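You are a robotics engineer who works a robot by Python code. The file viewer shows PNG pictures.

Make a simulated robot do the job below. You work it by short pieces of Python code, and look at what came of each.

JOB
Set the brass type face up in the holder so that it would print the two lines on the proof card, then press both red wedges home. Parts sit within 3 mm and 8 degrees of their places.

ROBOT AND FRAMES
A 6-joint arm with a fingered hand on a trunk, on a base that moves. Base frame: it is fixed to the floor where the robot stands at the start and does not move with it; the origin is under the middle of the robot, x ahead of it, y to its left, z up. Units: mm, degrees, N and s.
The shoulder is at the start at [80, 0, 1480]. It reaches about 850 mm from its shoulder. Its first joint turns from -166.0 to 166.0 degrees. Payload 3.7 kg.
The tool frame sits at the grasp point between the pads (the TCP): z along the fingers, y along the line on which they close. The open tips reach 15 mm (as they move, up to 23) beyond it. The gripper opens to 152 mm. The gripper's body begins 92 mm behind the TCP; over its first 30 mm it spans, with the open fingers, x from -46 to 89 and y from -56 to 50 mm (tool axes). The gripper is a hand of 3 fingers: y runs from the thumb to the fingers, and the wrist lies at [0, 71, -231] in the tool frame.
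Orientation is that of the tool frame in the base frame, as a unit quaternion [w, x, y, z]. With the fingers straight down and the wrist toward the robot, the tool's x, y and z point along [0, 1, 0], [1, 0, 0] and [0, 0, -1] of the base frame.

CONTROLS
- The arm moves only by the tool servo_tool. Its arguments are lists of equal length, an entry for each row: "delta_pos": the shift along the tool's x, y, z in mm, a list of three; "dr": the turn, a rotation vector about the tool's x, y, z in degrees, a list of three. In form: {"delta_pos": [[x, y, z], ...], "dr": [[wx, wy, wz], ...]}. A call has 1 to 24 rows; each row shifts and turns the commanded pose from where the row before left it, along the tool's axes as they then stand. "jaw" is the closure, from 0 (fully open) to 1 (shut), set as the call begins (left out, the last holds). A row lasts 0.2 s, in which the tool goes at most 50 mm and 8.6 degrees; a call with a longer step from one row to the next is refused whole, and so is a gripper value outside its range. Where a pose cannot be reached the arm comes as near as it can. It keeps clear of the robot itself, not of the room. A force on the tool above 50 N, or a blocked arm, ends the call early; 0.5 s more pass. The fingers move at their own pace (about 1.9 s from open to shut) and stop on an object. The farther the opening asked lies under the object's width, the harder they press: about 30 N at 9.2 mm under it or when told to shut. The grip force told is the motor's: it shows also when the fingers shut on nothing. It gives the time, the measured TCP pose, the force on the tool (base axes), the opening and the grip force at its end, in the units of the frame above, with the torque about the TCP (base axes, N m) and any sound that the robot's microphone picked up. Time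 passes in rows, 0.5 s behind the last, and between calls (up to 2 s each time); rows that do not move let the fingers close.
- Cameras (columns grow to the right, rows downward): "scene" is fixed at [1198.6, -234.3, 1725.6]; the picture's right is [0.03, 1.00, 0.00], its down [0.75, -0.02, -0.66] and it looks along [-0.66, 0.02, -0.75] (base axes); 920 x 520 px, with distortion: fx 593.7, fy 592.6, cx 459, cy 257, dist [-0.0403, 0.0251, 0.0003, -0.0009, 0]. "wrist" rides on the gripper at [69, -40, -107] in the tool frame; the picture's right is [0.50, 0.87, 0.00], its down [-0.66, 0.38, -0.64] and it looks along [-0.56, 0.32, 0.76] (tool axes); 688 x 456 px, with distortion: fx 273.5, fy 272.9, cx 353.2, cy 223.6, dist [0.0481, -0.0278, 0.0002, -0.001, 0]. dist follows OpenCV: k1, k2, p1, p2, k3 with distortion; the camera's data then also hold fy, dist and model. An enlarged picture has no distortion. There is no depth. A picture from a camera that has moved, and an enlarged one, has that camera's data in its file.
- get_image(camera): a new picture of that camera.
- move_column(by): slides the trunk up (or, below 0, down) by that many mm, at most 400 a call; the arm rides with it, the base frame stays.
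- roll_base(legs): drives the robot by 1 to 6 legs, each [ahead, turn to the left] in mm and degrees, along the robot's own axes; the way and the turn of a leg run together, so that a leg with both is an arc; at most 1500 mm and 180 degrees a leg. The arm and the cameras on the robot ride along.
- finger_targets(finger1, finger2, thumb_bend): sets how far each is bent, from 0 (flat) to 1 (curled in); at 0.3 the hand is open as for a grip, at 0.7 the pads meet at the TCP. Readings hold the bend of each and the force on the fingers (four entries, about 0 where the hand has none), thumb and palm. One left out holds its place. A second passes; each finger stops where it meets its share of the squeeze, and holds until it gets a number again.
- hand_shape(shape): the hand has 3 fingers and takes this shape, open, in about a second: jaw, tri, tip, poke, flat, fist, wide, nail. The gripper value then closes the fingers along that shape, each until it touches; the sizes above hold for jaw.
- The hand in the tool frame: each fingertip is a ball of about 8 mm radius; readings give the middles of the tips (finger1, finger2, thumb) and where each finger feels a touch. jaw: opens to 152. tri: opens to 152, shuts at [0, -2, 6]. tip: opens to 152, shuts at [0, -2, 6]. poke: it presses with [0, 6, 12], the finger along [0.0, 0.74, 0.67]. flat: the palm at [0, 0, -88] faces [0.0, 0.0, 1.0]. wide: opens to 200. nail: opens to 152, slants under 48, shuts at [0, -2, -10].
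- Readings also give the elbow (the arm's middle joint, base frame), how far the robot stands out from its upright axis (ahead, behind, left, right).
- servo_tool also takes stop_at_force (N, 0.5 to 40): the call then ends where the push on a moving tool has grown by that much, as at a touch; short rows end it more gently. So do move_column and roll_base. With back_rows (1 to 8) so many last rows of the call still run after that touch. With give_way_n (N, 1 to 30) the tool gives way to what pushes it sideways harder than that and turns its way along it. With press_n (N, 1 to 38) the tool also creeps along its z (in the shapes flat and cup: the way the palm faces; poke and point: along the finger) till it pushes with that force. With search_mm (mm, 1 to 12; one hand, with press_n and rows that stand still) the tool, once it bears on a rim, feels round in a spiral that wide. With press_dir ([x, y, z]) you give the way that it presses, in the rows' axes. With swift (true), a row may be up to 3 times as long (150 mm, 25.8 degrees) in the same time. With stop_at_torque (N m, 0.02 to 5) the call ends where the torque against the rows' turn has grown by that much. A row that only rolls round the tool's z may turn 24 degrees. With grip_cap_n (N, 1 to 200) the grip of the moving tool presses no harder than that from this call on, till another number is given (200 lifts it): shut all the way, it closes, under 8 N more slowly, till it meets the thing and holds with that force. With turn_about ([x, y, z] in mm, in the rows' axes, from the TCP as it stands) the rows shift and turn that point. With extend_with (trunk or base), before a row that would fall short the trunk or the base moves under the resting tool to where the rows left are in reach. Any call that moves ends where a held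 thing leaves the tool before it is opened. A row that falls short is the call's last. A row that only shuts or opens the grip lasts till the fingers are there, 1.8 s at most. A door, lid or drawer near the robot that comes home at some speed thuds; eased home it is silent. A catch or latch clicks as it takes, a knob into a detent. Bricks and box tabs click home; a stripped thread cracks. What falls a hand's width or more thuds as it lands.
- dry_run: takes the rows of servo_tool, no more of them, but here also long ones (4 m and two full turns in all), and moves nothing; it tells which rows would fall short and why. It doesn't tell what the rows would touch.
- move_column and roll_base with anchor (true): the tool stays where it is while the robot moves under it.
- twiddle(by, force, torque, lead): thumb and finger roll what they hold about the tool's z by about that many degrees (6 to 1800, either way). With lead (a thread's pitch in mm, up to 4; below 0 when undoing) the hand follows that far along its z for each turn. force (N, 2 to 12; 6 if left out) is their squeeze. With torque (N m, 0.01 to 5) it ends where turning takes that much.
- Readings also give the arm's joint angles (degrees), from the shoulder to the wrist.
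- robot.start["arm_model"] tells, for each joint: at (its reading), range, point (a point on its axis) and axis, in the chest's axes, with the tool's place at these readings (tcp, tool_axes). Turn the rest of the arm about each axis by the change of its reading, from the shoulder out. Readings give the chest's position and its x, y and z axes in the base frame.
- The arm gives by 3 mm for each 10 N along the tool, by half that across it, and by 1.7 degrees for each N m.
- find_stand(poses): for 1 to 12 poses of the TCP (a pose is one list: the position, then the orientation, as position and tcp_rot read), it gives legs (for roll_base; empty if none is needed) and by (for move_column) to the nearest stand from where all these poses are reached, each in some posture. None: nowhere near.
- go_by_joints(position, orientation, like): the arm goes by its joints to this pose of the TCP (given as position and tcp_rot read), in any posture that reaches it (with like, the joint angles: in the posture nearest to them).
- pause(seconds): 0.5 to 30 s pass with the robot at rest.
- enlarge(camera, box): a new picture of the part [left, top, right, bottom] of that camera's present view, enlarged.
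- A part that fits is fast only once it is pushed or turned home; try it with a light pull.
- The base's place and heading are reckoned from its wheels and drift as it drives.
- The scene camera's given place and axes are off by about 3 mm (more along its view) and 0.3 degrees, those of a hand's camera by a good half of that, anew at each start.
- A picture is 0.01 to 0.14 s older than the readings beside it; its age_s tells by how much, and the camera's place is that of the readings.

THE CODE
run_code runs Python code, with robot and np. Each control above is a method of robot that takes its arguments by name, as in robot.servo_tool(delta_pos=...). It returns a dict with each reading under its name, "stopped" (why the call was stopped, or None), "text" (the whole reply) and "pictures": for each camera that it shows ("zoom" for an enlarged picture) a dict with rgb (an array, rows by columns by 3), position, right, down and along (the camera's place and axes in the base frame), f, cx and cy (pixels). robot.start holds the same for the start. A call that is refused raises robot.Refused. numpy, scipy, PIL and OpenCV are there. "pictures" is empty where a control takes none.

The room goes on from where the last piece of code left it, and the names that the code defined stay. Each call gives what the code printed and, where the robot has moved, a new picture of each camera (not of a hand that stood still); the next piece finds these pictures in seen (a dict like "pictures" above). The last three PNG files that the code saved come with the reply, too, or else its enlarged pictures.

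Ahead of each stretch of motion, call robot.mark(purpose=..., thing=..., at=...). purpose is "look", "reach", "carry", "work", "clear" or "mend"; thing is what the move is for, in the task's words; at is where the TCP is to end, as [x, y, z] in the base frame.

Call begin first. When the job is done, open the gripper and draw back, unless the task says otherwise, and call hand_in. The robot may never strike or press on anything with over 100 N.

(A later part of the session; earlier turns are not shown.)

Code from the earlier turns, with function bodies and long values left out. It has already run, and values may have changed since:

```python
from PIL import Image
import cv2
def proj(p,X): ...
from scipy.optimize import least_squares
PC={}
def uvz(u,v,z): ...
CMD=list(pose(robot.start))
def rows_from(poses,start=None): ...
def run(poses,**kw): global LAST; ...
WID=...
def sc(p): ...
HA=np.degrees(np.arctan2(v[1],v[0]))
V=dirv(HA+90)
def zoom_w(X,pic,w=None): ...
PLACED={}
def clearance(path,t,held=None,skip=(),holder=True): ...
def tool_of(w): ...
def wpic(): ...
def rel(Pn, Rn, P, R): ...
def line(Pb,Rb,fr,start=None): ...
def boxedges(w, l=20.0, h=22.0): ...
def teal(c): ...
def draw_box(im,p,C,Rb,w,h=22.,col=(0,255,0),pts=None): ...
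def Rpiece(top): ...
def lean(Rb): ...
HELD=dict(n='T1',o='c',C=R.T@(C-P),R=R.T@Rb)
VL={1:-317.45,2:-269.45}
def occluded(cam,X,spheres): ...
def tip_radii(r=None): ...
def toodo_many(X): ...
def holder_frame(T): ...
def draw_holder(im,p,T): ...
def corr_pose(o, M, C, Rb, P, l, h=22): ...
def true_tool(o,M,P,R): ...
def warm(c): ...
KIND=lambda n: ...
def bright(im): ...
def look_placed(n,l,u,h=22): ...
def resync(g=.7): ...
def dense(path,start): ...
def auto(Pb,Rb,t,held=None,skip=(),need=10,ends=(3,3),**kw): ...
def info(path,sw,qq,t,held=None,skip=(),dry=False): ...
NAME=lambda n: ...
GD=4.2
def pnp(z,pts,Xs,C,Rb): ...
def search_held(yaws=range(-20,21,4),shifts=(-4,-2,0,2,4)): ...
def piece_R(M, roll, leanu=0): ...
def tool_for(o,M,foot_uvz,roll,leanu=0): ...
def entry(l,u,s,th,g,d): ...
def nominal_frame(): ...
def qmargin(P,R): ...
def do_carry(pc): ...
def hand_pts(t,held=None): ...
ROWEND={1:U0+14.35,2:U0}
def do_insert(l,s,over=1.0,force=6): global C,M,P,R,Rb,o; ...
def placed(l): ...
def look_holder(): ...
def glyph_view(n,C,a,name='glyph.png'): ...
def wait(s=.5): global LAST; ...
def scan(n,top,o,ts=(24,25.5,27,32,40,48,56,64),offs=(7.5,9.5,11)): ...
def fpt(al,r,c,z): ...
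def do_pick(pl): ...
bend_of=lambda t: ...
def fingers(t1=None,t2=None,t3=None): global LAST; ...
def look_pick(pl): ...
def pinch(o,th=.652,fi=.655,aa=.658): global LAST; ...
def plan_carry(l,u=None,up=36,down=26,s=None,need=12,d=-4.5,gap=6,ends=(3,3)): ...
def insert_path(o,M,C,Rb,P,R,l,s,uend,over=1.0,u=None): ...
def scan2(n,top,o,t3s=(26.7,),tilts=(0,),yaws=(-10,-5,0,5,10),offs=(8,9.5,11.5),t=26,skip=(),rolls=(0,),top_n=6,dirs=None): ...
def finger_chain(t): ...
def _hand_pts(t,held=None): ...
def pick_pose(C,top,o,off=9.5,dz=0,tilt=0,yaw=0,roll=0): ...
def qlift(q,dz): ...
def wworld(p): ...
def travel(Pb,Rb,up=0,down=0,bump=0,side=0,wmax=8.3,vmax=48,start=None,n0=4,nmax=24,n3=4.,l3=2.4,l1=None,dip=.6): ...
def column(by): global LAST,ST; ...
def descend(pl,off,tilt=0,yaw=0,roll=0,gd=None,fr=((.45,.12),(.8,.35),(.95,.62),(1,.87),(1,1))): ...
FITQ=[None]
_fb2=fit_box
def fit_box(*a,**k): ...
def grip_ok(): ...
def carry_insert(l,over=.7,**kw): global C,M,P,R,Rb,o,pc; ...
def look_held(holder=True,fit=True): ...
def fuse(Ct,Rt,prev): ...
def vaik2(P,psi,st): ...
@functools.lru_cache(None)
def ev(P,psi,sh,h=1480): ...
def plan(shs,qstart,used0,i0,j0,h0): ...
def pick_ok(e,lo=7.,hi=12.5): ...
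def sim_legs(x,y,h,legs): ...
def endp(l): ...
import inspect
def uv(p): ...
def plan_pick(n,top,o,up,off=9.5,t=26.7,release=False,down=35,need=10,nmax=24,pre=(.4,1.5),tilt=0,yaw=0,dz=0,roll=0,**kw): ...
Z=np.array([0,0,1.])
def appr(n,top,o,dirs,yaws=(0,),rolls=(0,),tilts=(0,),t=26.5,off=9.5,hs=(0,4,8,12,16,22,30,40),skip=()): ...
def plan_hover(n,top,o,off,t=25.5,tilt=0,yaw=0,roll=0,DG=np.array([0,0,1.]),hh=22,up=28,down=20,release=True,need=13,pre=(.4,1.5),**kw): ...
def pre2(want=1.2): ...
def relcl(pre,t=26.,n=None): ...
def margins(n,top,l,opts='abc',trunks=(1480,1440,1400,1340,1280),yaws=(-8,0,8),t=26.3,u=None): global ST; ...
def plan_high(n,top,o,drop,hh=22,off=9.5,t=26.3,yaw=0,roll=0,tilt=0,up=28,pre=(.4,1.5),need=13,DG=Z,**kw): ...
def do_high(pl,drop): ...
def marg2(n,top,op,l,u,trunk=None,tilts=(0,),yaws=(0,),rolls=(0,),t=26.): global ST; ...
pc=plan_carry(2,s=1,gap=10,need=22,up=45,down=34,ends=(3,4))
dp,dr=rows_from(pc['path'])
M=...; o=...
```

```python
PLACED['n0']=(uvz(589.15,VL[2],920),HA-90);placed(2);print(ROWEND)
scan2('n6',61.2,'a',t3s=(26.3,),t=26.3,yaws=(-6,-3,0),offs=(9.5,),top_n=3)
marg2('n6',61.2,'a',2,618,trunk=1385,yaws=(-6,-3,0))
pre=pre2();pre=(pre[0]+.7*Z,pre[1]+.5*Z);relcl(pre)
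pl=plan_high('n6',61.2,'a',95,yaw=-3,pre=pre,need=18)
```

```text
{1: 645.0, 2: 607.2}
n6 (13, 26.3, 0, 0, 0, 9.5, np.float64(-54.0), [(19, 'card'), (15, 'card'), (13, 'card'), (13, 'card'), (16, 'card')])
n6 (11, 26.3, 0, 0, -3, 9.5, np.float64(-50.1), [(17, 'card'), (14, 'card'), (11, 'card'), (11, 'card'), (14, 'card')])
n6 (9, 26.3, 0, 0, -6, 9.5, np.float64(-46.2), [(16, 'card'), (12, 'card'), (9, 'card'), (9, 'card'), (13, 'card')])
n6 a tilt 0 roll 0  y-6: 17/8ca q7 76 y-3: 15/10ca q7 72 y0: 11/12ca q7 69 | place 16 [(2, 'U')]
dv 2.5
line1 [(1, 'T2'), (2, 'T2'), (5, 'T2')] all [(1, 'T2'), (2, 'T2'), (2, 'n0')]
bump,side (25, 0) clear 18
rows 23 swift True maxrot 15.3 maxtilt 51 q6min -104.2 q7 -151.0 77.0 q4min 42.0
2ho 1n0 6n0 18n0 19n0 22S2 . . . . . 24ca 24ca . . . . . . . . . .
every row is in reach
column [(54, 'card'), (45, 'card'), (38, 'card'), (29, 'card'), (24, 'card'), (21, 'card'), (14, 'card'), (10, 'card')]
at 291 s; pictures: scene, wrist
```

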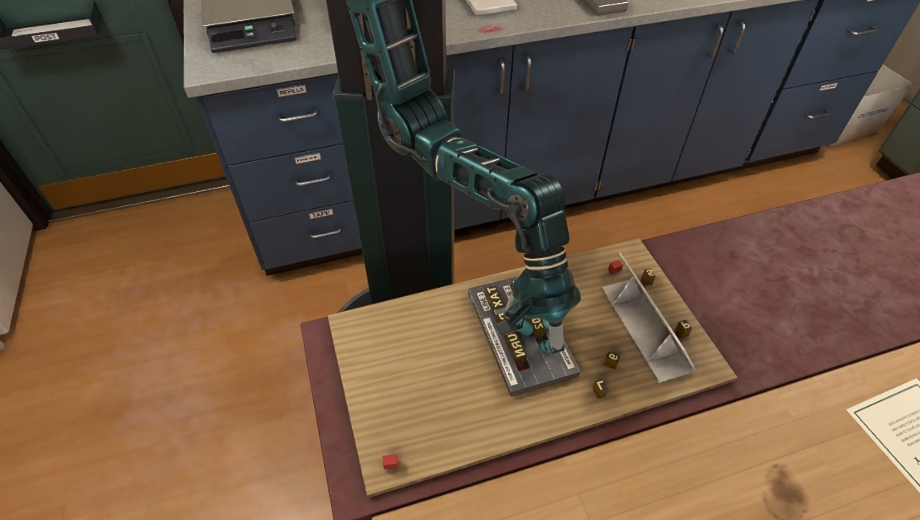

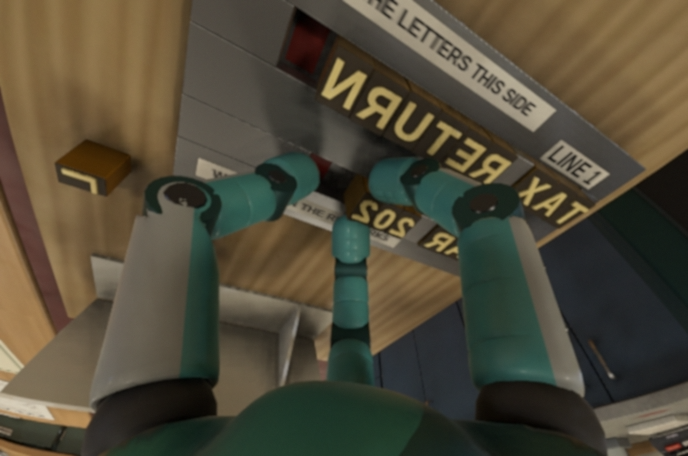

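```python
pre=(.4*V+1.2*Z,1.6*V+2.8*Z);relcl(pre,t=24.)
pl=plan_high('n6',61.2,'a',95,yaw=-3,pre=pre,need=18,t=24.)
if pl['ok'] and min(pl['cl'])>=5:
    e=do_high(pl,95);print(e);look_holder()
```

```text
line1 [(2, 'T2'), (3, 'T2'), (5, 'T2')] all [(0, 'S1'), (1, 'S1'), (1, 'n0')]
bump,side (25, 0) clear 18
rows 23 swift True maxrot 15.3 maxtilt 51 q6min -104.2 q7 -151.0 77.0 q4min 42.0
1n0 0n0 5n0 18n0 19n0 23S2 . . . . . 24ca . . . . . . . . . . .
every row is in reach
column [(55, 'card'), (46, 'card'), (39, 'card'), (30, 'card'), (24, 'card'), (22, 'card'), (14, 'card'), (11, 'card')]
t 295.7 P [ 700.    10.9 1032.1] err [ 1.5 -1.7 -1.2] rot err [0.4, 0.22, -0.13] psi -32.6 F [-0.5, -0.3, -0.3] w 31.7 g 0.0 q [-42.8, 49.7, 0.0, 42.8, 39.2, -104.3, 76.4] stop None
t 297.5 P [699.5  12.  938.6] err [ 1.  -0.6  0.3] rot err [0.25, 0.27, -0.03] psi -32.5 F [0.4, -0.5, -0.9] w 31.7 g 0.1 q [-42.9, 49.8, 0.0, 42.7, 39.2, -104.3, 76.4] stop None
[249.5, -357.6, 1385.5]
cam-tool [700.36, 12.44, 939.14] vs cmd [1.84, -0.16, 0.84] [0.49, 0.29, -0.02]
rect [-0.1 -0.7  0. ] [12.12, 20.01, 5.84] box (167, 111) dz 1.22 scale 1.0084 yaw err 3.7 off 8.05 side -1.74 top in tool z 24.72
(np.float64(8.051232207428994), np.float64(-1.7406191255551264), np.float64(24.723438185814416))
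at 297 s; pictures: scene, wrist, pick.png, holder.png
```

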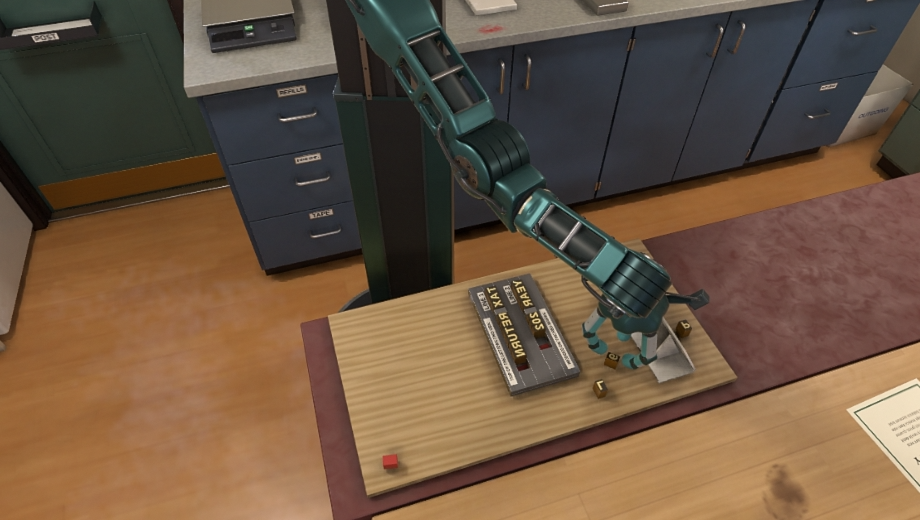

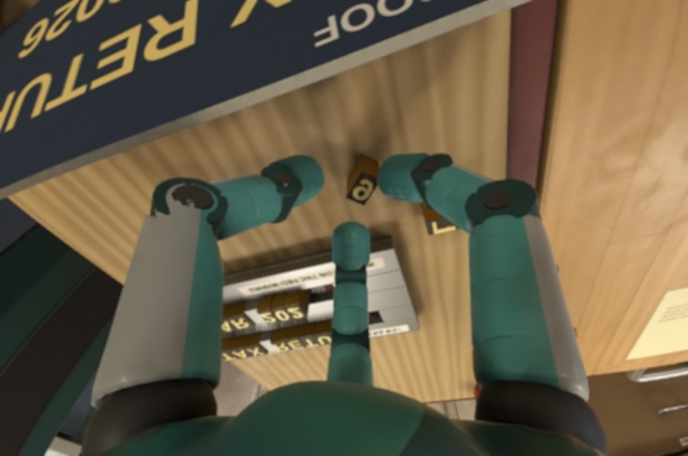

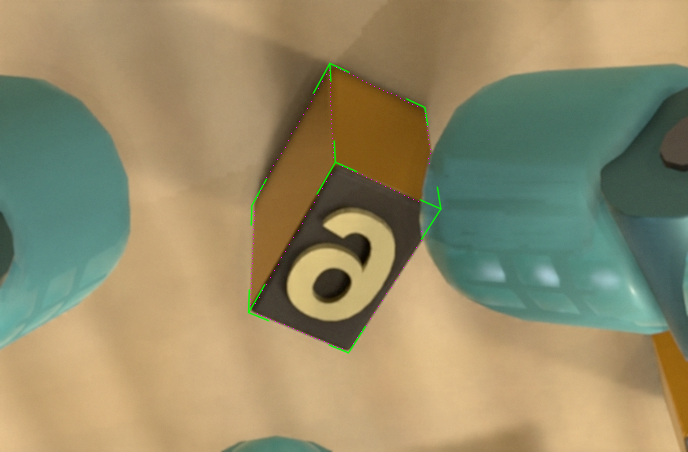

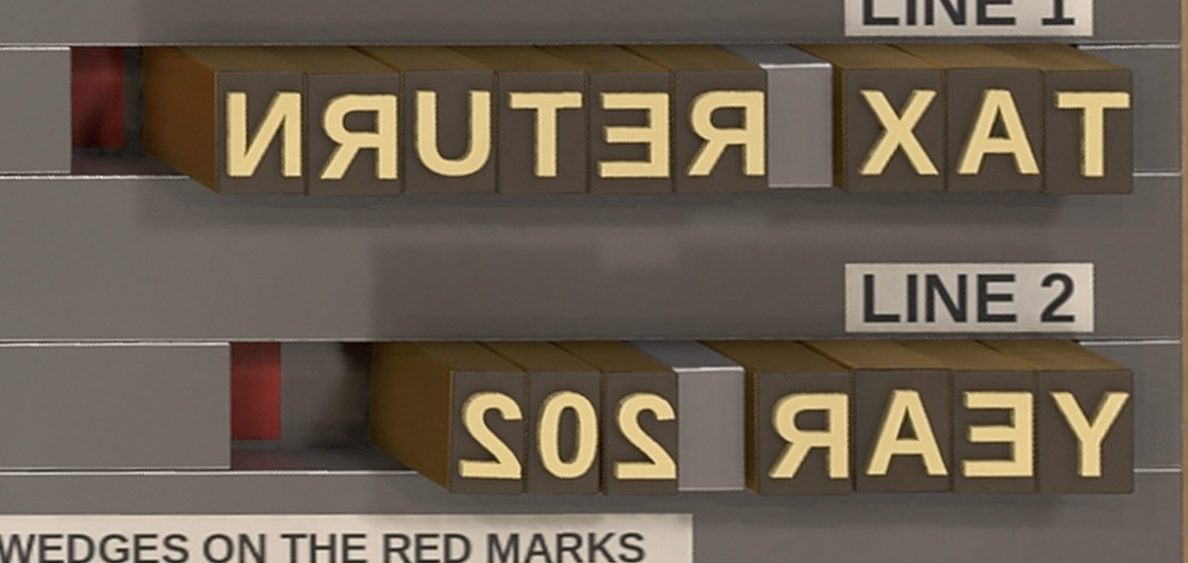

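```python
def descend(pl,off,tilt=0,yaw=0,roll=0,gd=None,fr=((.45,.12),(.8,.35),(.95,.62),(1,.87),(1,1)),t=None):
    w=wpic();P,R=tool_of(w);Cn=P+R@HELD['C'];an=lean(R@HELD['R'])[1]
    Pg,Rg=pick_pose(Cn,an,pl['o'],off,6.2-(gd or GD),tilt,yaw,roll);Pc,Rc=rel(Pg,Rg,P,R)
    path=line(Pc,Rc,fr);ps=[(p-CMD[0]+P,r) for p,r in path];print(clearance(ps,t or tip_radii(),skip=(pl['n'],)))
    r=run(path,stop_at_force=3,**({} if t is None else {'jaw':round((84-t)/75.4,3)}));print(r['finger forces'],np.round(tip_radii(),1));return look_pick(pl)
WID['n6']=12.1
e=descend(pl,9.3,0,-2,0,gd=GD-.3,fr=((.45,.12),(.85,.35),(1,.65),(1,.9),(1,1)),t=26.3);print(e,pick_ok(e))
```

```text
[(11, 'card'), (13, 'card'), (15, 'card'), (18, 'card'), (19, 'card')]
t 298.9 P [697.1   9.9 915.3] err [ 0.4 -2.  -0.6] rot err [0.14, -0.02, -0.07] psi -30.8 F [0.4, 0.9, -0.4] w 35.7 g 0.1 q [-43.3, 51.0, 0.0, 35.4, 37.2, -100.5, 71.6] stop None
[0.1, 0.1, 0.1, 0.0, 0.0, 0.0] [26.2 25.6 25.6]
cam-tool [697.76, 11.41, 915.48] vs cmd [1.07, -0.47, -0.39] [0.14, 0.13, 0.01]
rect [-0.3  0.2  0. ] [12.28, 19.77, 5.99] box (169, 121) dz 0.56 scale 1.008 yaw err 2.0 off 9.27 side 0.7 top in tool z 1.49
(np.float64(9.27498531397698), np.float64(0.704285850389367), np.float64(1.4881369326226377)) True
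at 299 s; pictures: scene, wrist, pick.png
```

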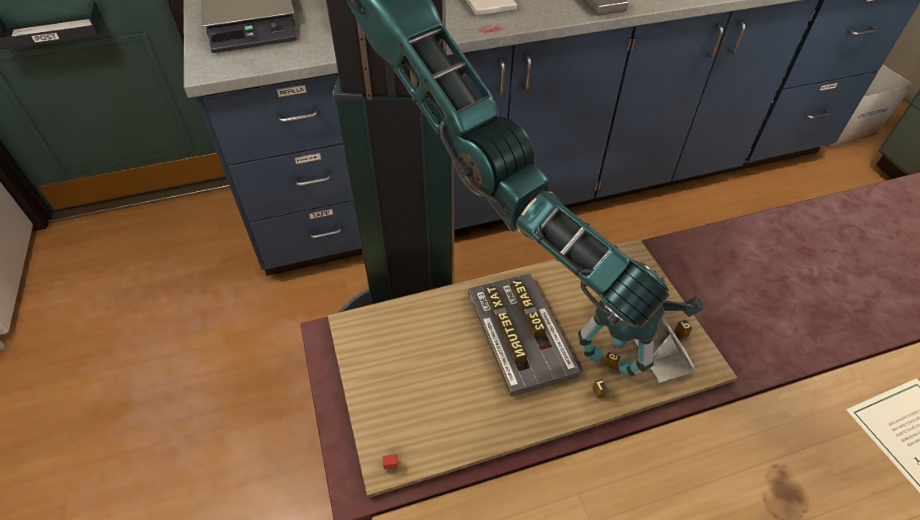

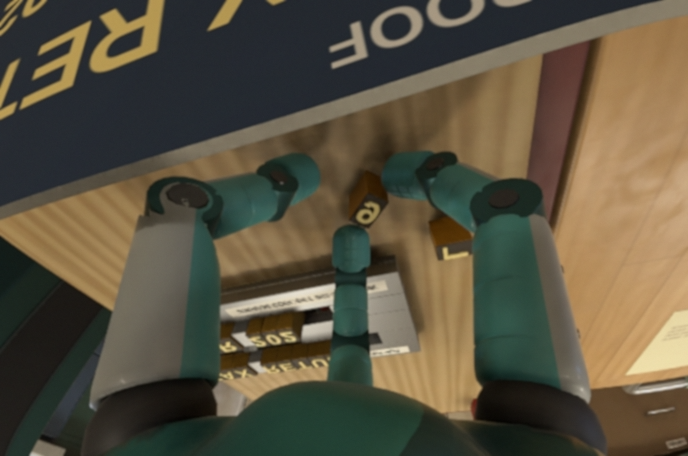

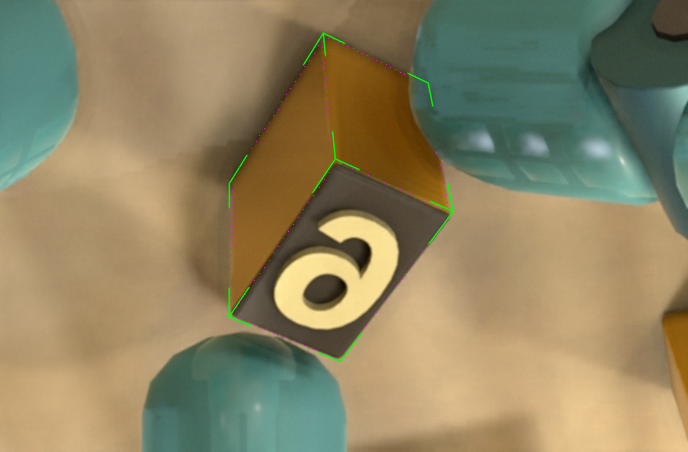

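```python
src=inspect.getsource(insert_path).replace('900+ZH+1.0-low','900+ZH+ZM-low');exec(src);ZM=1.7
pinch('a');C,Rb,P,R=search_held();print(grip_ok())
pc=plan_carry(2,s=1,gap=6.5,need=16,up=(Z-.35*V)*42,down=30)
```

```text
t 300.1 bend [0.65, 0.64, 0.61] forces [6.1, 6.1, 0.0, 0.1, 0.1, 0.0] tips [[16.3, 8.9, 6.6], [-16.8, 8.7, 6.8], [0.2, -25.6, 7.0]] [18.6 18.9 25.6] touch [[9.8, 9.1, 7.5], [-9.9, 9.1, 6.4], None] g 6.1 F [0.3, -0.7, 0.6] None
fit (110, 98) in hand [-0.4  7.2  1.1] [703.8   7.1 914.9] lean ([0.1, -0.5], np.float64(61.63)) turned 0.4
True
sides [(1, np.float64(16.7))] upright 17.8
bump,side (40, 0.35) clear 19
rows 23 swift True maxrot 18.5 maxtilt 53 q6min -110.0 q7 73.0 -155.0 q4min 37.0
18ca 20ca . . . . . . . . . . . . . . . . . 19S1 10S1 6S1 5ho
every row is in reach
at 300 s; pictures: scene, wrist, tips.png
```

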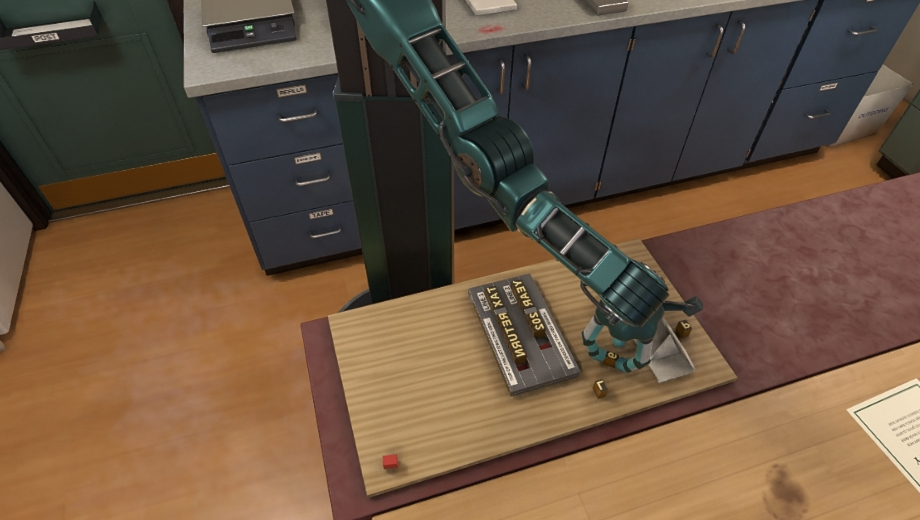

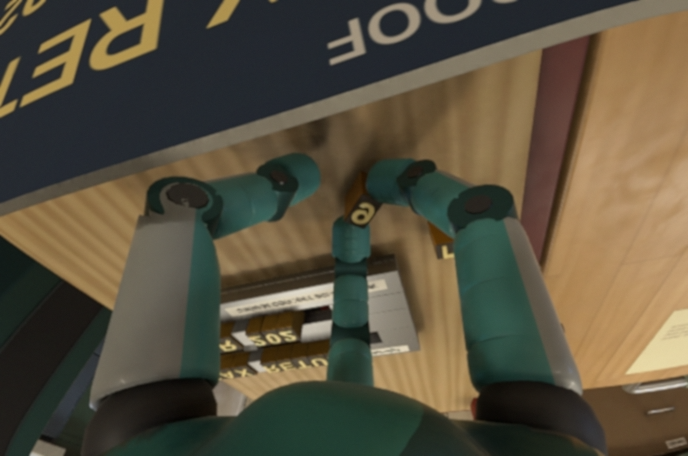

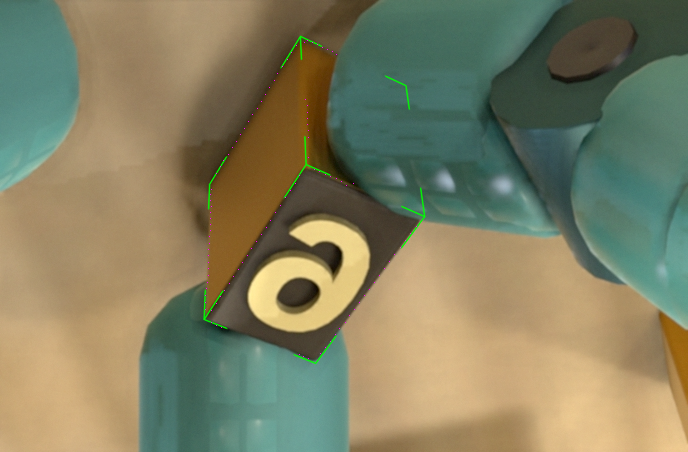

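```python
print(carry_insert(2,s=1,gap=6.5,need=16,up=(Z-.35*V)*42,down=30));look_holder()
```

```text
sides [(1, np.float64(16.7))] upright 17.8
bump,side (40, 0.35) clear 19
rows 23 swift True maxrot 18.5 maxtilt 53 q6min -110.0 q7 73.0 -155.0 q4min 37.0
18ca 21ca . . . . . . . . . . . . . . . . . 19S1 10S1 6S1 5ho
every row is in reach
t 305.1 P [672.5 -96.9 935.7] err [-1.  -0.7 -1.5] rot err [0.21, 0.21, -0.32] psi -167.3 F [-0.6, 0.1, -0.6] w 23.4 g 6.1 q [-51.4, 18.7, 0.0, 99.2, -26.2, -86.4, -154.8] stop None
[6.2, 6.3, 0.0, 0.1, 0.1, 0.0] [19.2 18.9 25.6]
cam-tool [673.98, -95.64, 936.06] vs cmd [0.52, 0.59, -1.12] [0.06, 0.14, -0.36]
holder [-0.22, 0.11, -0.12, -0.09, -0.0, 0.11] n 371 inl 290 mad 0.17
fit (118, 77) raw [-1.2  8.1  2.1] in hand [-0.6  7.7  1.2] top uvz [620.09, -267.06, 934.6] foot [620.17, -270.62, 912.89] lean,yaw ([0.2, -9.3], np.float64(-89.87))
zf 902.3 slide 7.6 qmargin 16.8
t 307.9 P [668.2 -99.6 924.6] err [ 1.3  1.2 -2.1] rot err [0.07, -0.07, 0.0] psi -167.1 F [1.6, 0.3, 0.3] w 23.4 g 5.5 q [-46.4, 14.5, 0.0, 103.9, -16.7, -82.6, -153.9] stop None
[6.2, 6.4, 0.0, 0.1, 0.0, 0.0] [19.2 18.9 25.6]
cam-tool [667.96, -99.7, 925.3] vs cmd [1.06, 1.07, -1.4] [0.06, 0.1, -0.06]
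holder [-1.37, -0.08, -0.35, -0.13, 0.01, 0.13] n 348 inl 276 mad 0.27
fit (99, 73) raw [-0.1  7.4  0.4] in hand [-0.6  7.7  1.1] top uvz [614.34, -269.3, 924.37] foot [614.75, -269.73, 902.38] lean,yaw ([1.1, -1.1], np.float64(-90.37))
wanted u 613.25
True
at 308 s; pictures: scene, wrist, hover.png, tips.png, holder.png
```

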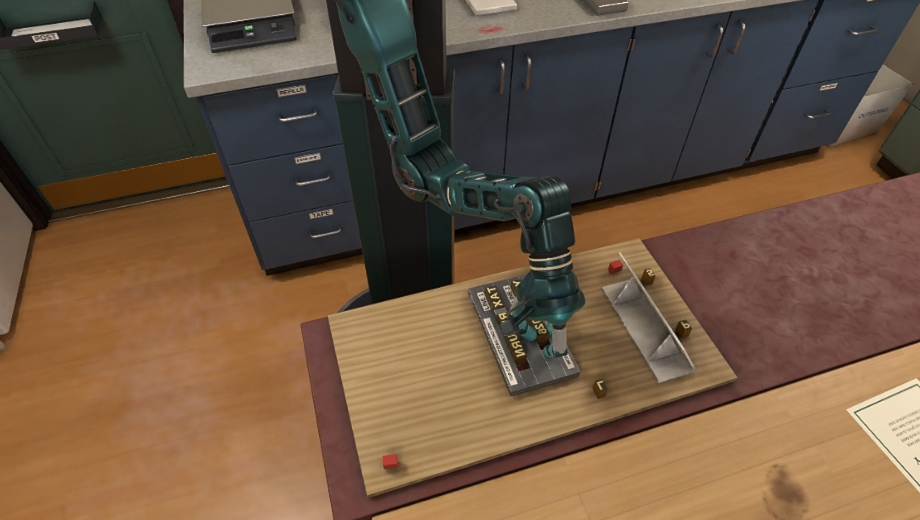

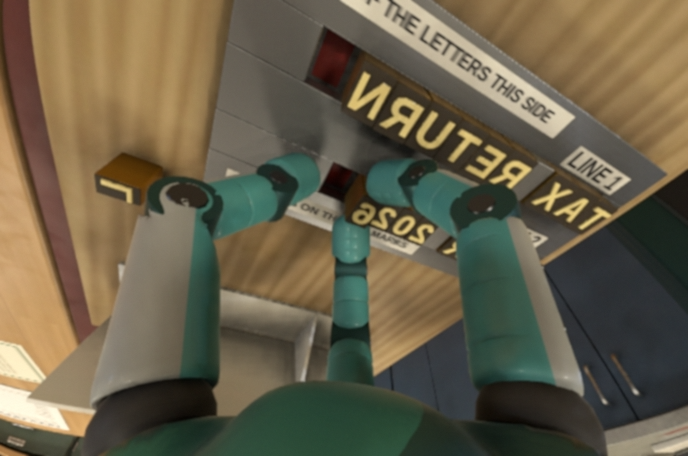

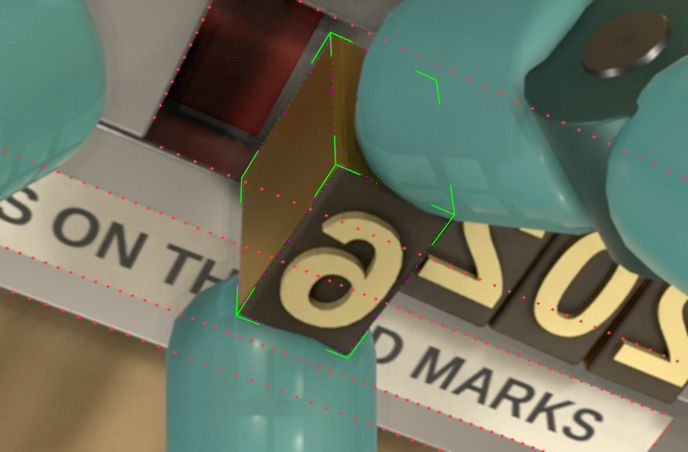

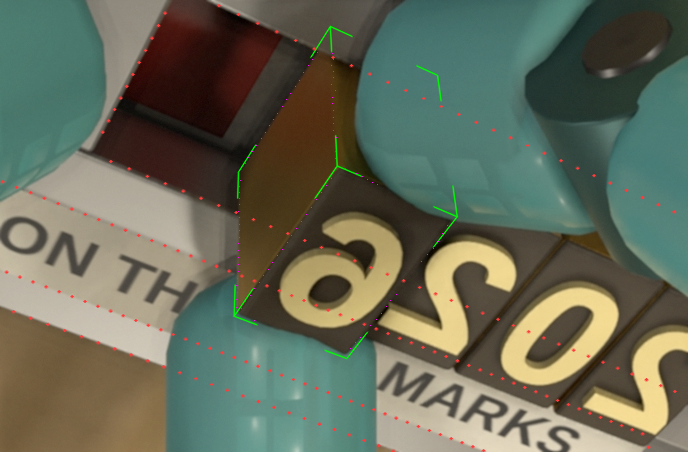

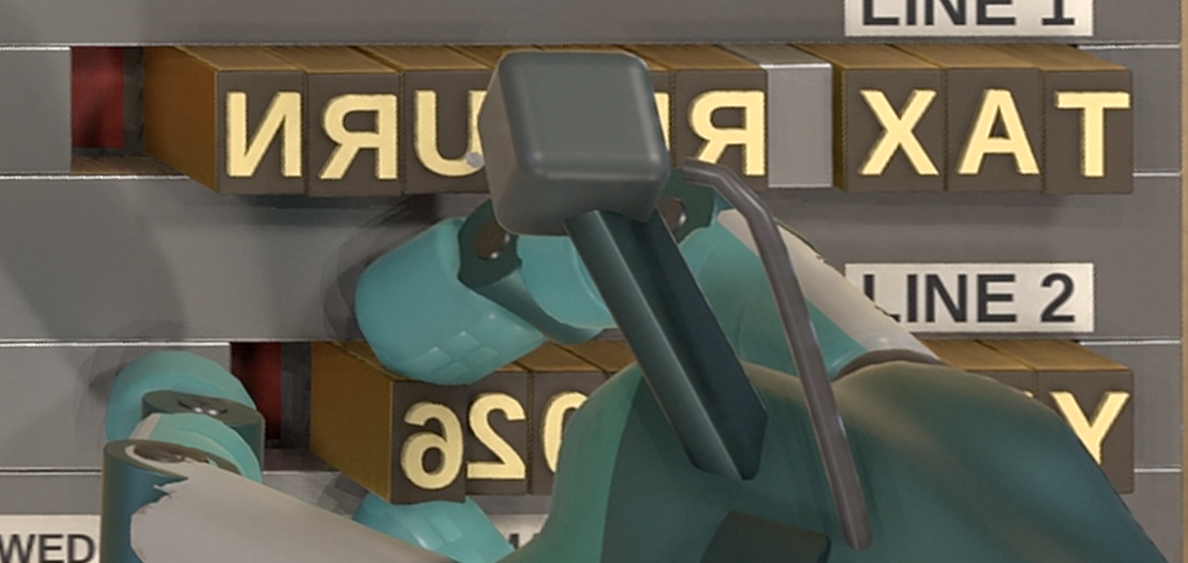

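```python
w=wpic();P,R=tool_of(w)
def hortho(p,u,v,z,half=(20,14),res=.05,o_=None,M_=None):
    o_=o if o_ is None else o_;M_=M if M_ is None else M_
    us=u+np.arange(-half[0],half[0],res);vs=v+np.arange(-half[1],half[1],res);UU,VV=np.meshgrid(us,vs[::-1])
    X=o_+np.stack([UU,VV,np.full_like(UU,z)],-1)@M_.T;px=proj(p,X.reshape(-1,3)).reshape(*UU.shape,2).astype(np.float32)
    im=cv2.remap(p['rgb'],px[...,0],px[...,1],cv2.INTER_CUBIC);return im,us
def ticks(im,us):
    im=im.copy()
    for k in range(int(np.ceil(us[0])),int(us[-1])+1):
        x=int(round((k-us[0])/(us[1]-us[0])));im[:(30 if k%10==0 else 18 if k%5==0 else 9),min(x,im.shape[1]-1)]=[0,255,0]
    return im
import cv2
z1=zoom_w(o+M@[652,VL[1],903],w,140);z2=zoom_w(o+M@[628,VL[2],903],w,140)
rows=[]
for p,u,v in ((z1,650,VL[1]),(z2,630,VL[2])):
    rows.append(np.hstack([ticks(bright(hortho(p,u,v,zz,(16,13),.06)[0]),hortho(p,u,v,zz,(16,13),.06)[1]) for zz in (898,908,920)]))
Image.fromarray(np.vstack(rows)).save('marks.png')
```

```text
at 308 s; pictures: marks.png
```

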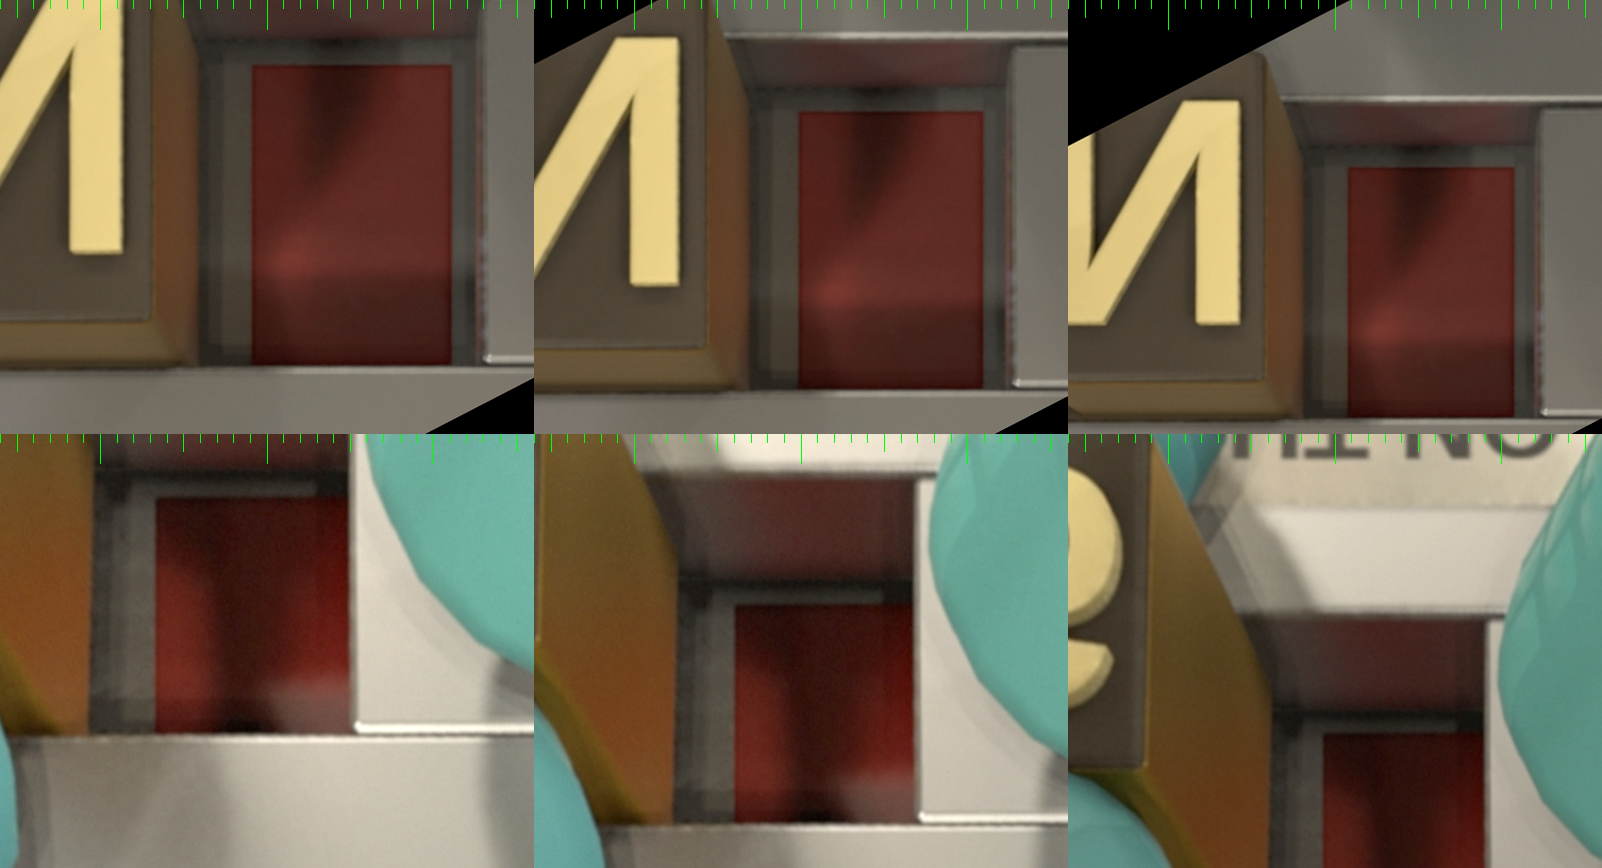

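```python
ims=[]
for n in ('W1','W2'):
    z=robot.enlarge(camera='scene',box={'W1':[352,440,429,483],'W2':[577,245,654,288]}[n])['pictures']['zoom'];ims.append(bright(z['rgb'])[:,200:720])
Image.fromarray(np.hstack(ims)).save('w.png')
for tr in (1385,1480):
    marg2('W1',96.2,'b',1,655,trunk=tr,yaws=(-6,0,6));marg2('W1',276.2,'a',1,655,trunk=tr,yaws=(-6,0,6));marg2('W1',96.2,'a',1,655,trunk=tr,yaws=(-6,0,6));marg2('W1',276.2,'c',1,655,trunk=tr,yaws=(-6,0,6));marg2('W1',96.2,'c',1,655,trunk=tr,yaws=(-6,0,6))
```

```text
W1 b tilt 0 roll 0  y-6: 29/173ho q7 -112 y0: 32/169ho q7 -117 y6: 35/164ho q7 -123 | place -2 [(4, 'N')]
W1 a tilt 0 roll 0  y-6: -4/156ho q7 -176 y0: -5/155ho q7 177 y6: 3/154ho q7 169 | place 8 [(4, 'N')]
W1 a tilt 0 roll 0  y-6: -51/148ho q7 3 y0: -51/150ho q7 -3 y6: -50/153ho q7 -8 | place 8 [(4, 'N')]
W1 c tilt 0 roll 0  y-6: -37/156ho q7 -50 y0: -29/155ho q7 -55 y6: -20/154ho q7 -59 | place -13 [(4, 'N')]
W1 c tilt 0 roll 0  y-6: 32/173ho q7 118 y0: 29/169ho q7 112 y6: 27/164ho q7 106 | place -13 [(4, 'N')]
W1 b tilt 0 roll 0  y-6: 13/173ho q7 -95 y0: 22/169ho q7 -102 y6: 30/164ho q7 -109 | place 15 [(4, 'N')]
W1 a tilt 0 roll 0  y-6: -3/156ho q7 -175 y0: -3/155ho q7 175 y6: 7/154ho q7 165 | place 13 [(4, 'N')]
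W1 a tilt 0 roll 0  y-6: -113/148ho q7 3 y0: -113/150ho q7 -2 y6: -112/153ho q7 -8 | place 13 [(4, 'N')]
W1 c tilt 0 roll 0  y-6: -100/156ho q7 -46 y0: -92/155ho q7 -50 y6: -84/154ho q7 -55 | place 6 [(4, 'N')]
W1 c tilt 0 roll 0  y-6: 22/173ho q7 102 y0: 14/169ho q7 95 y6: 4/164ho q7 87 | place 6 [(4, 'N')]
at 308 s; pictures: w.png
```

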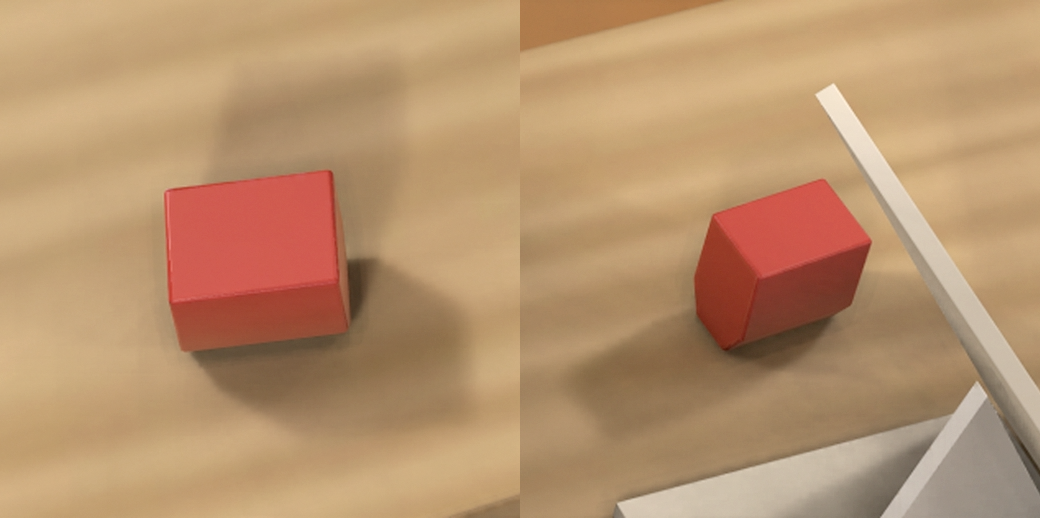

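```python
ROWEND[2]=608.0;placed(2);ROWEND[1]=645.7;print(ROWEND)
WID['W1']=WID['W2']=13.9
pre=pre2(.8);relcl(pre,t=24.)
pl=plan_hover('W1',96.2,'b',9.5,t=24.,hh=22,pre=pre,need=15)
if pl['ok'] and min(pl['cl'])>=5:
    e=do_pick(pl);print(e);look_holder()
```

```text
{1: 645.7, 2: 620.1}
dv 1.7
line1 [(4, 'U'), (4, 'U'), (6, 'U')] all [(1, 'S1'), (1, 'S1'), (0, 'S1')]
bump,side (0, 0) clear 17
rows 17 swift False maxrot 8.2 maxtilt 3 q6min -89.6 q7 -154.0 -120.0 q4min 70.0
1S1 0S1 5S1 18S1 20R1 17R1 19N . . . . . . . 21W1 14W1 12W1
every row is in reach
t 311.8 P [ 849.3 -341.7  936.7] err [-1.7 -1.7  0.4] rot err [-0.07, 0.22, -0.14] psi 125.4 F [-1.0, 0.1, -0.4] w 32.0 g 0.0 q [-14.4, 35.4, 0.0, 71.0, -35.5, -87.0, -120.3] stop None
[[20.7, 12.0, 5.5], [-21.2, 12.1, 5.7], [0.5, -24.3, 5.7]] [0.62, 0.62, 0.62] [0.1, 0.0, 0.0, 0.1, 0.1, 0.0]
cam-tool [850.33, -342.89, 936.25] vs cmd [-0.67, -2.89, -0.05] [-0.11, 0.2, -0.13]
rect [ 0.5 -0.   0. ] [13.83, 19.74, 4.06] box (111, 91) dz 2.64 scale 1.0215 yaw err -1.7 off 10.96 side 2.87 top in tool z 24.07
(np.float64(10.96373265033456), np.float64(2.872066418238251), np.float64(24.069080682023014))
at 312 s; pictures: scene, wrist, pick.png, holder.png
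```

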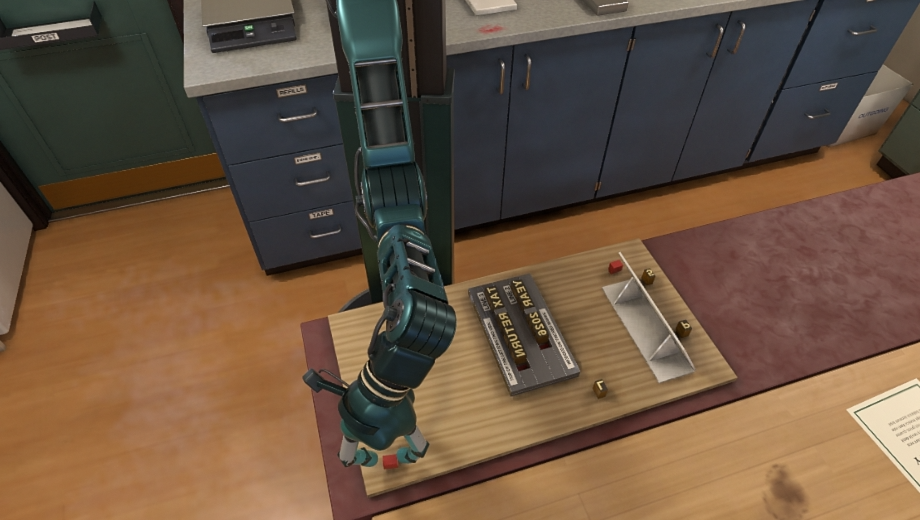

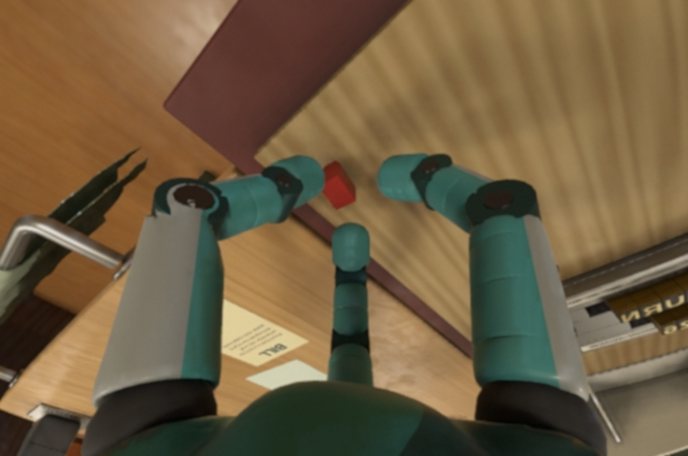

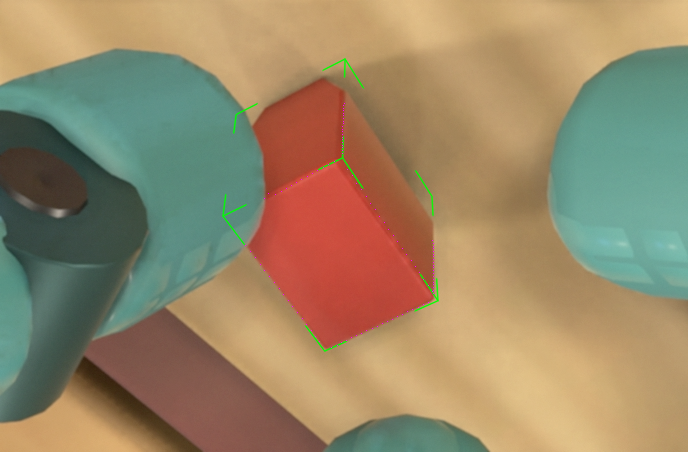

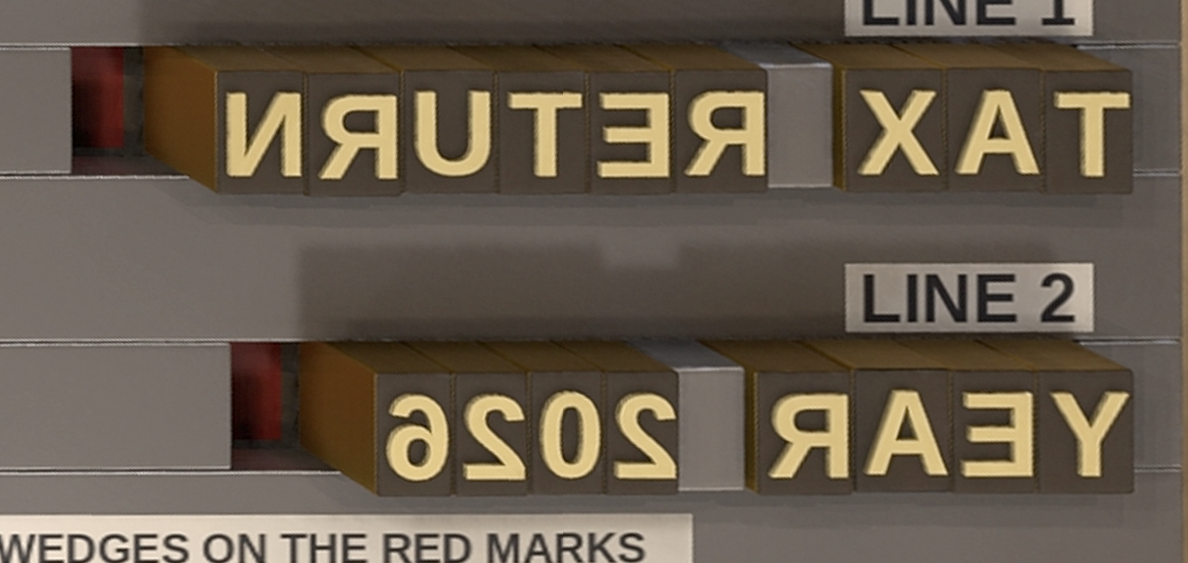

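```python
w=wpic();P,R=tool_of(w);Cn=P+R@HELD['C'];zw=zoom_w(Cn-[0,0,8],w,90)
zs=sc(robot.enlarge(camera='scene',box=[590,252,641,281])['pictures']['zoom'])
a=Image.fromarray(bright(zw['rgb'])).resize((1032,684),Image.BICUBIC);a.save('w.png')
Image.fromarray(bright(zs['rgb'])).save('w2.png');print(zw['rgb'].shape,zs['rgb'].shape)
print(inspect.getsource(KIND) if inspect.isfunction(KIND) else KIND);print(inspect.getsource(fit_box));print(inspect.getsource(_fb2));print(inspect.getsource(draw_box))
```

```text
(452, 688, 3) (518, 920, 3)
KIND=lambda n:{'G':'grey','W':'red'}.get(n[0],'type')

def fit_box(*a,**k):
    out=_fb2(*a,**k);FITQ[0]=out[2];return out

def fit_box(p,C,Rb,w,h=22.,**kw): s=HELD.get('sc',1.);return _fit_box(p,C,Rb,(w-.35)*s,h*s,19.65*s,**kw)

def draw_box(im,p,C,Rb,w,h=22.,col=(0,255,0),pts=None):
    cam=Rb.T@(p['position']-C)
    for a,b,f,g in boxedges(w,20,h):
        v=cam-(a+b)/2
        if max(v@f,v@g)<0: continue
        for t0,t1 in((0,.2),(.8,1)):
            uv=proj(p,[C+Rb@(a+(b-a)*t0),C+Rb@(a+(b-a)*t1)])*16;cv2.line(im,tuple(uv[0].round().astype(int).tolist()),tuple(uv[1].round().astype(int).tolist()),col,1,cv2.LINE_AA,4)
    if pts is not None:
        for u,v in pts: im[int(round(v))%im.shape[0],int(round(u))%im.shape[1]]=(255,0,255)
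at 312 s; pictures: w.png, w2.png
```

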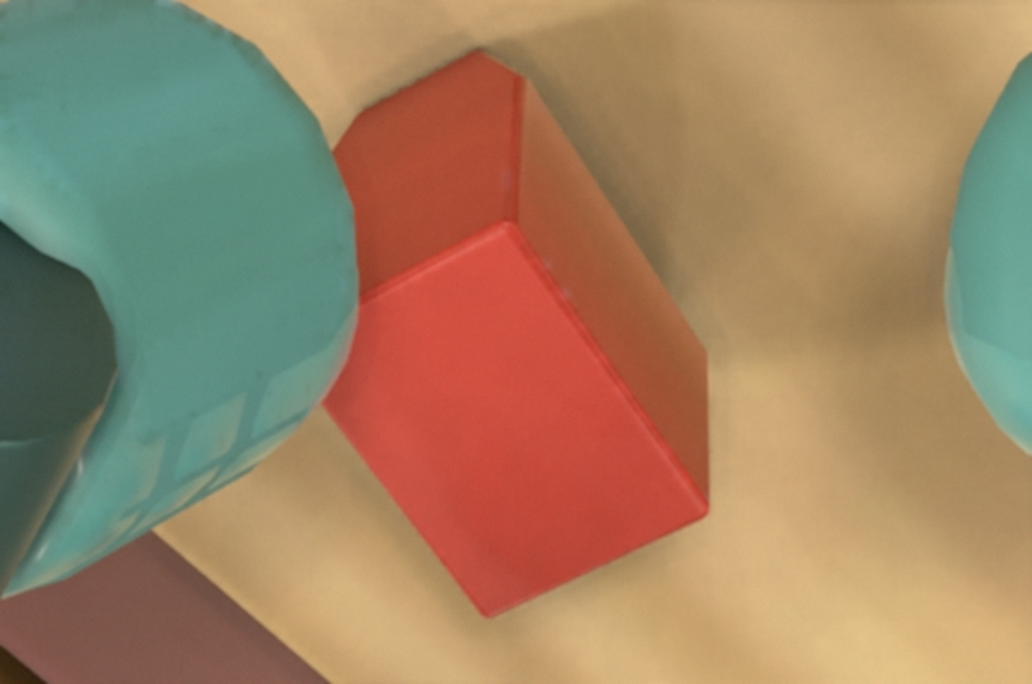

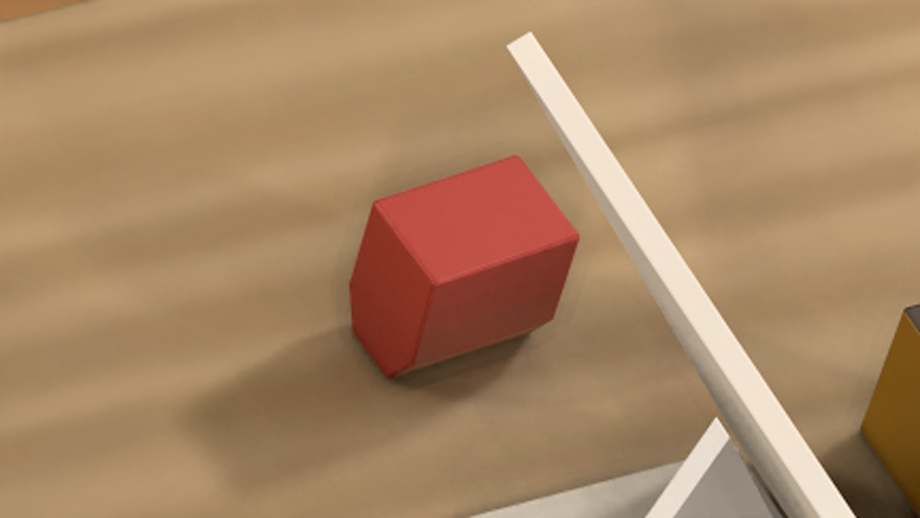

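```python
def wverts(w_,l_,d1,wf,h):
    return {(sx,sy,k):np.array([sx*l_/2,sy*(w_/2 if k<2 else wf/2),(0,-d1,-h)[k]]) for sx in(1,-1) for sy in(1,-1) for k in range(3)}
def solve_w(p,pts,C0,a0,zb):
    # pts: list of (pixel, level); corners are assigned by nearest start projection
    R0_=Rpiece(a0);v0=wverts(14,20,15,9,20);keys=[]
    for px,k in pts:
        c=[kk for kk in v0 if kk[2]==k];keys.append(min(c,key=lambda kk:np.linalg.norm(proj(p,[C0+R0_@v0[kk]])[0]-px)))
    def f(x):
        v=wverts(x[3],x[4],x[5],x[6],x[7]);Rr=Rpiece(a0+x[2]);Cc=np.array([C0[0]+x[0],C0[1]+x[1],zb+x[7]])
        return np.concatenate([proj(p,[Cc+Rr@v[k]])[0]-px for k,(px,_) in zip(keys,pts)])
    s=least_squares(f,[0,0,0,14,20,15,9,20]);print(keys,s.x.round(2),np.abs(s.fun).max().round(1))
k=688/1032
solve_w(zw,[(np.array(q)*k,l) for q,l in (((513,221),0),((710,514),0),((488,619),0),((523,77),1),((709,351),1),((481,49),2),((361,112),2))],Cn,lean(R@HELD['R'])[1],892.3)
solve_w(zs,[(np.array(q,float),l) for q,l in (((374,204),0),((517,155),0),((580,238),0),((433,287),0),((350,287),1),((412,367),1),((553,320),1),((352,329),2),((389,380),2))],np.array(PC['W2'][0]),PC['W2'][1],892)
```

```text
[(-1, 1, 0), (1, 1, 0), (1, -1, 0), (-1, 1, 1), (1, 1, 1), (-1, 1, 2), (-1, -1, 2)] [-0.2 -0.3  1.5 13.6 19.5 15.2  7.7 21. ] 1.9
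[(-1, 1, 0), (1, 1, 0), (1, -1, 0), (-1, -1, 0), (-1, 1, 1), (-1, -1, 1), (1, -1, 1), (-1, 1, 2), (-1, -1, 2)] [ 0.1  0.2 -0.1 13.5 19.6 14.9  8.4 20. ] 2.4
at 312 s; pictures: none, as the robot has not moved
```

```python
_boxedges=boxedges
def boxedges(w,l=20.,h=22.):
    a,b=l/2,w/2;d=h*.75;f=b-2.85;E=[];T_=[0,0,1];B_=[0,0,-1]
    for sx in(1,-1):
        X_=[sx,0,0];E+=[([sx*a,-b,0],[sx*a,b,0],T_,X_),([sx*a,-f,-h],[sx*a,f,-h],B_,X_)]
        for sy in(1,-1):
            Y_=[0,sy,0];K=[0,sy*.857,-.514]
            E+=[([sx*a,sy*b,0],[sx*a,sy*b,-d],X_,Y_),([sx*a,sy*b,-d],[sx*a,sy*f,-h],X_,K)]
    for sy in(1,-1):
        Y_=[0,sy,0];K=[0,sy*.857,-.514]
        E+=[([-a,sy*b,0],[a,sy*b,0],T_,Y_),([-a,sy*b,-d],[a,sy*b,-d],Y_,K),([-a,sy*f,-h],[a,sy*f,-h],K,B_)]
    return [tuple(np.array(x,float) for x in e) for e in E]
def fit_box(*a,**k):
    k['taper']=False;out=_fb2(*a,**k);FITQ[0]=out[2];return out
WID['W1']=WID['W2']=14.
print(look_pick(pl))
```

```text
cam-tool [850.33, -342.89, 936.25] vs cmd [-0.67, -2.89, -0.05] [-0.11, 0.2, -0.13]
rect [ 0.5 -0.   0. ] [13.84, 19.74, 3.99] box (182, 122) dz 0.58 scale 1.0077 yaw err -1.0 off 11.03 side 3.04 top in tool z 24.37
(np.float64(11.033265569467554), np.float64(3.0366954242427537), np.float64(24.37085310019461))
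at 312 s; pictures: pick.png
```

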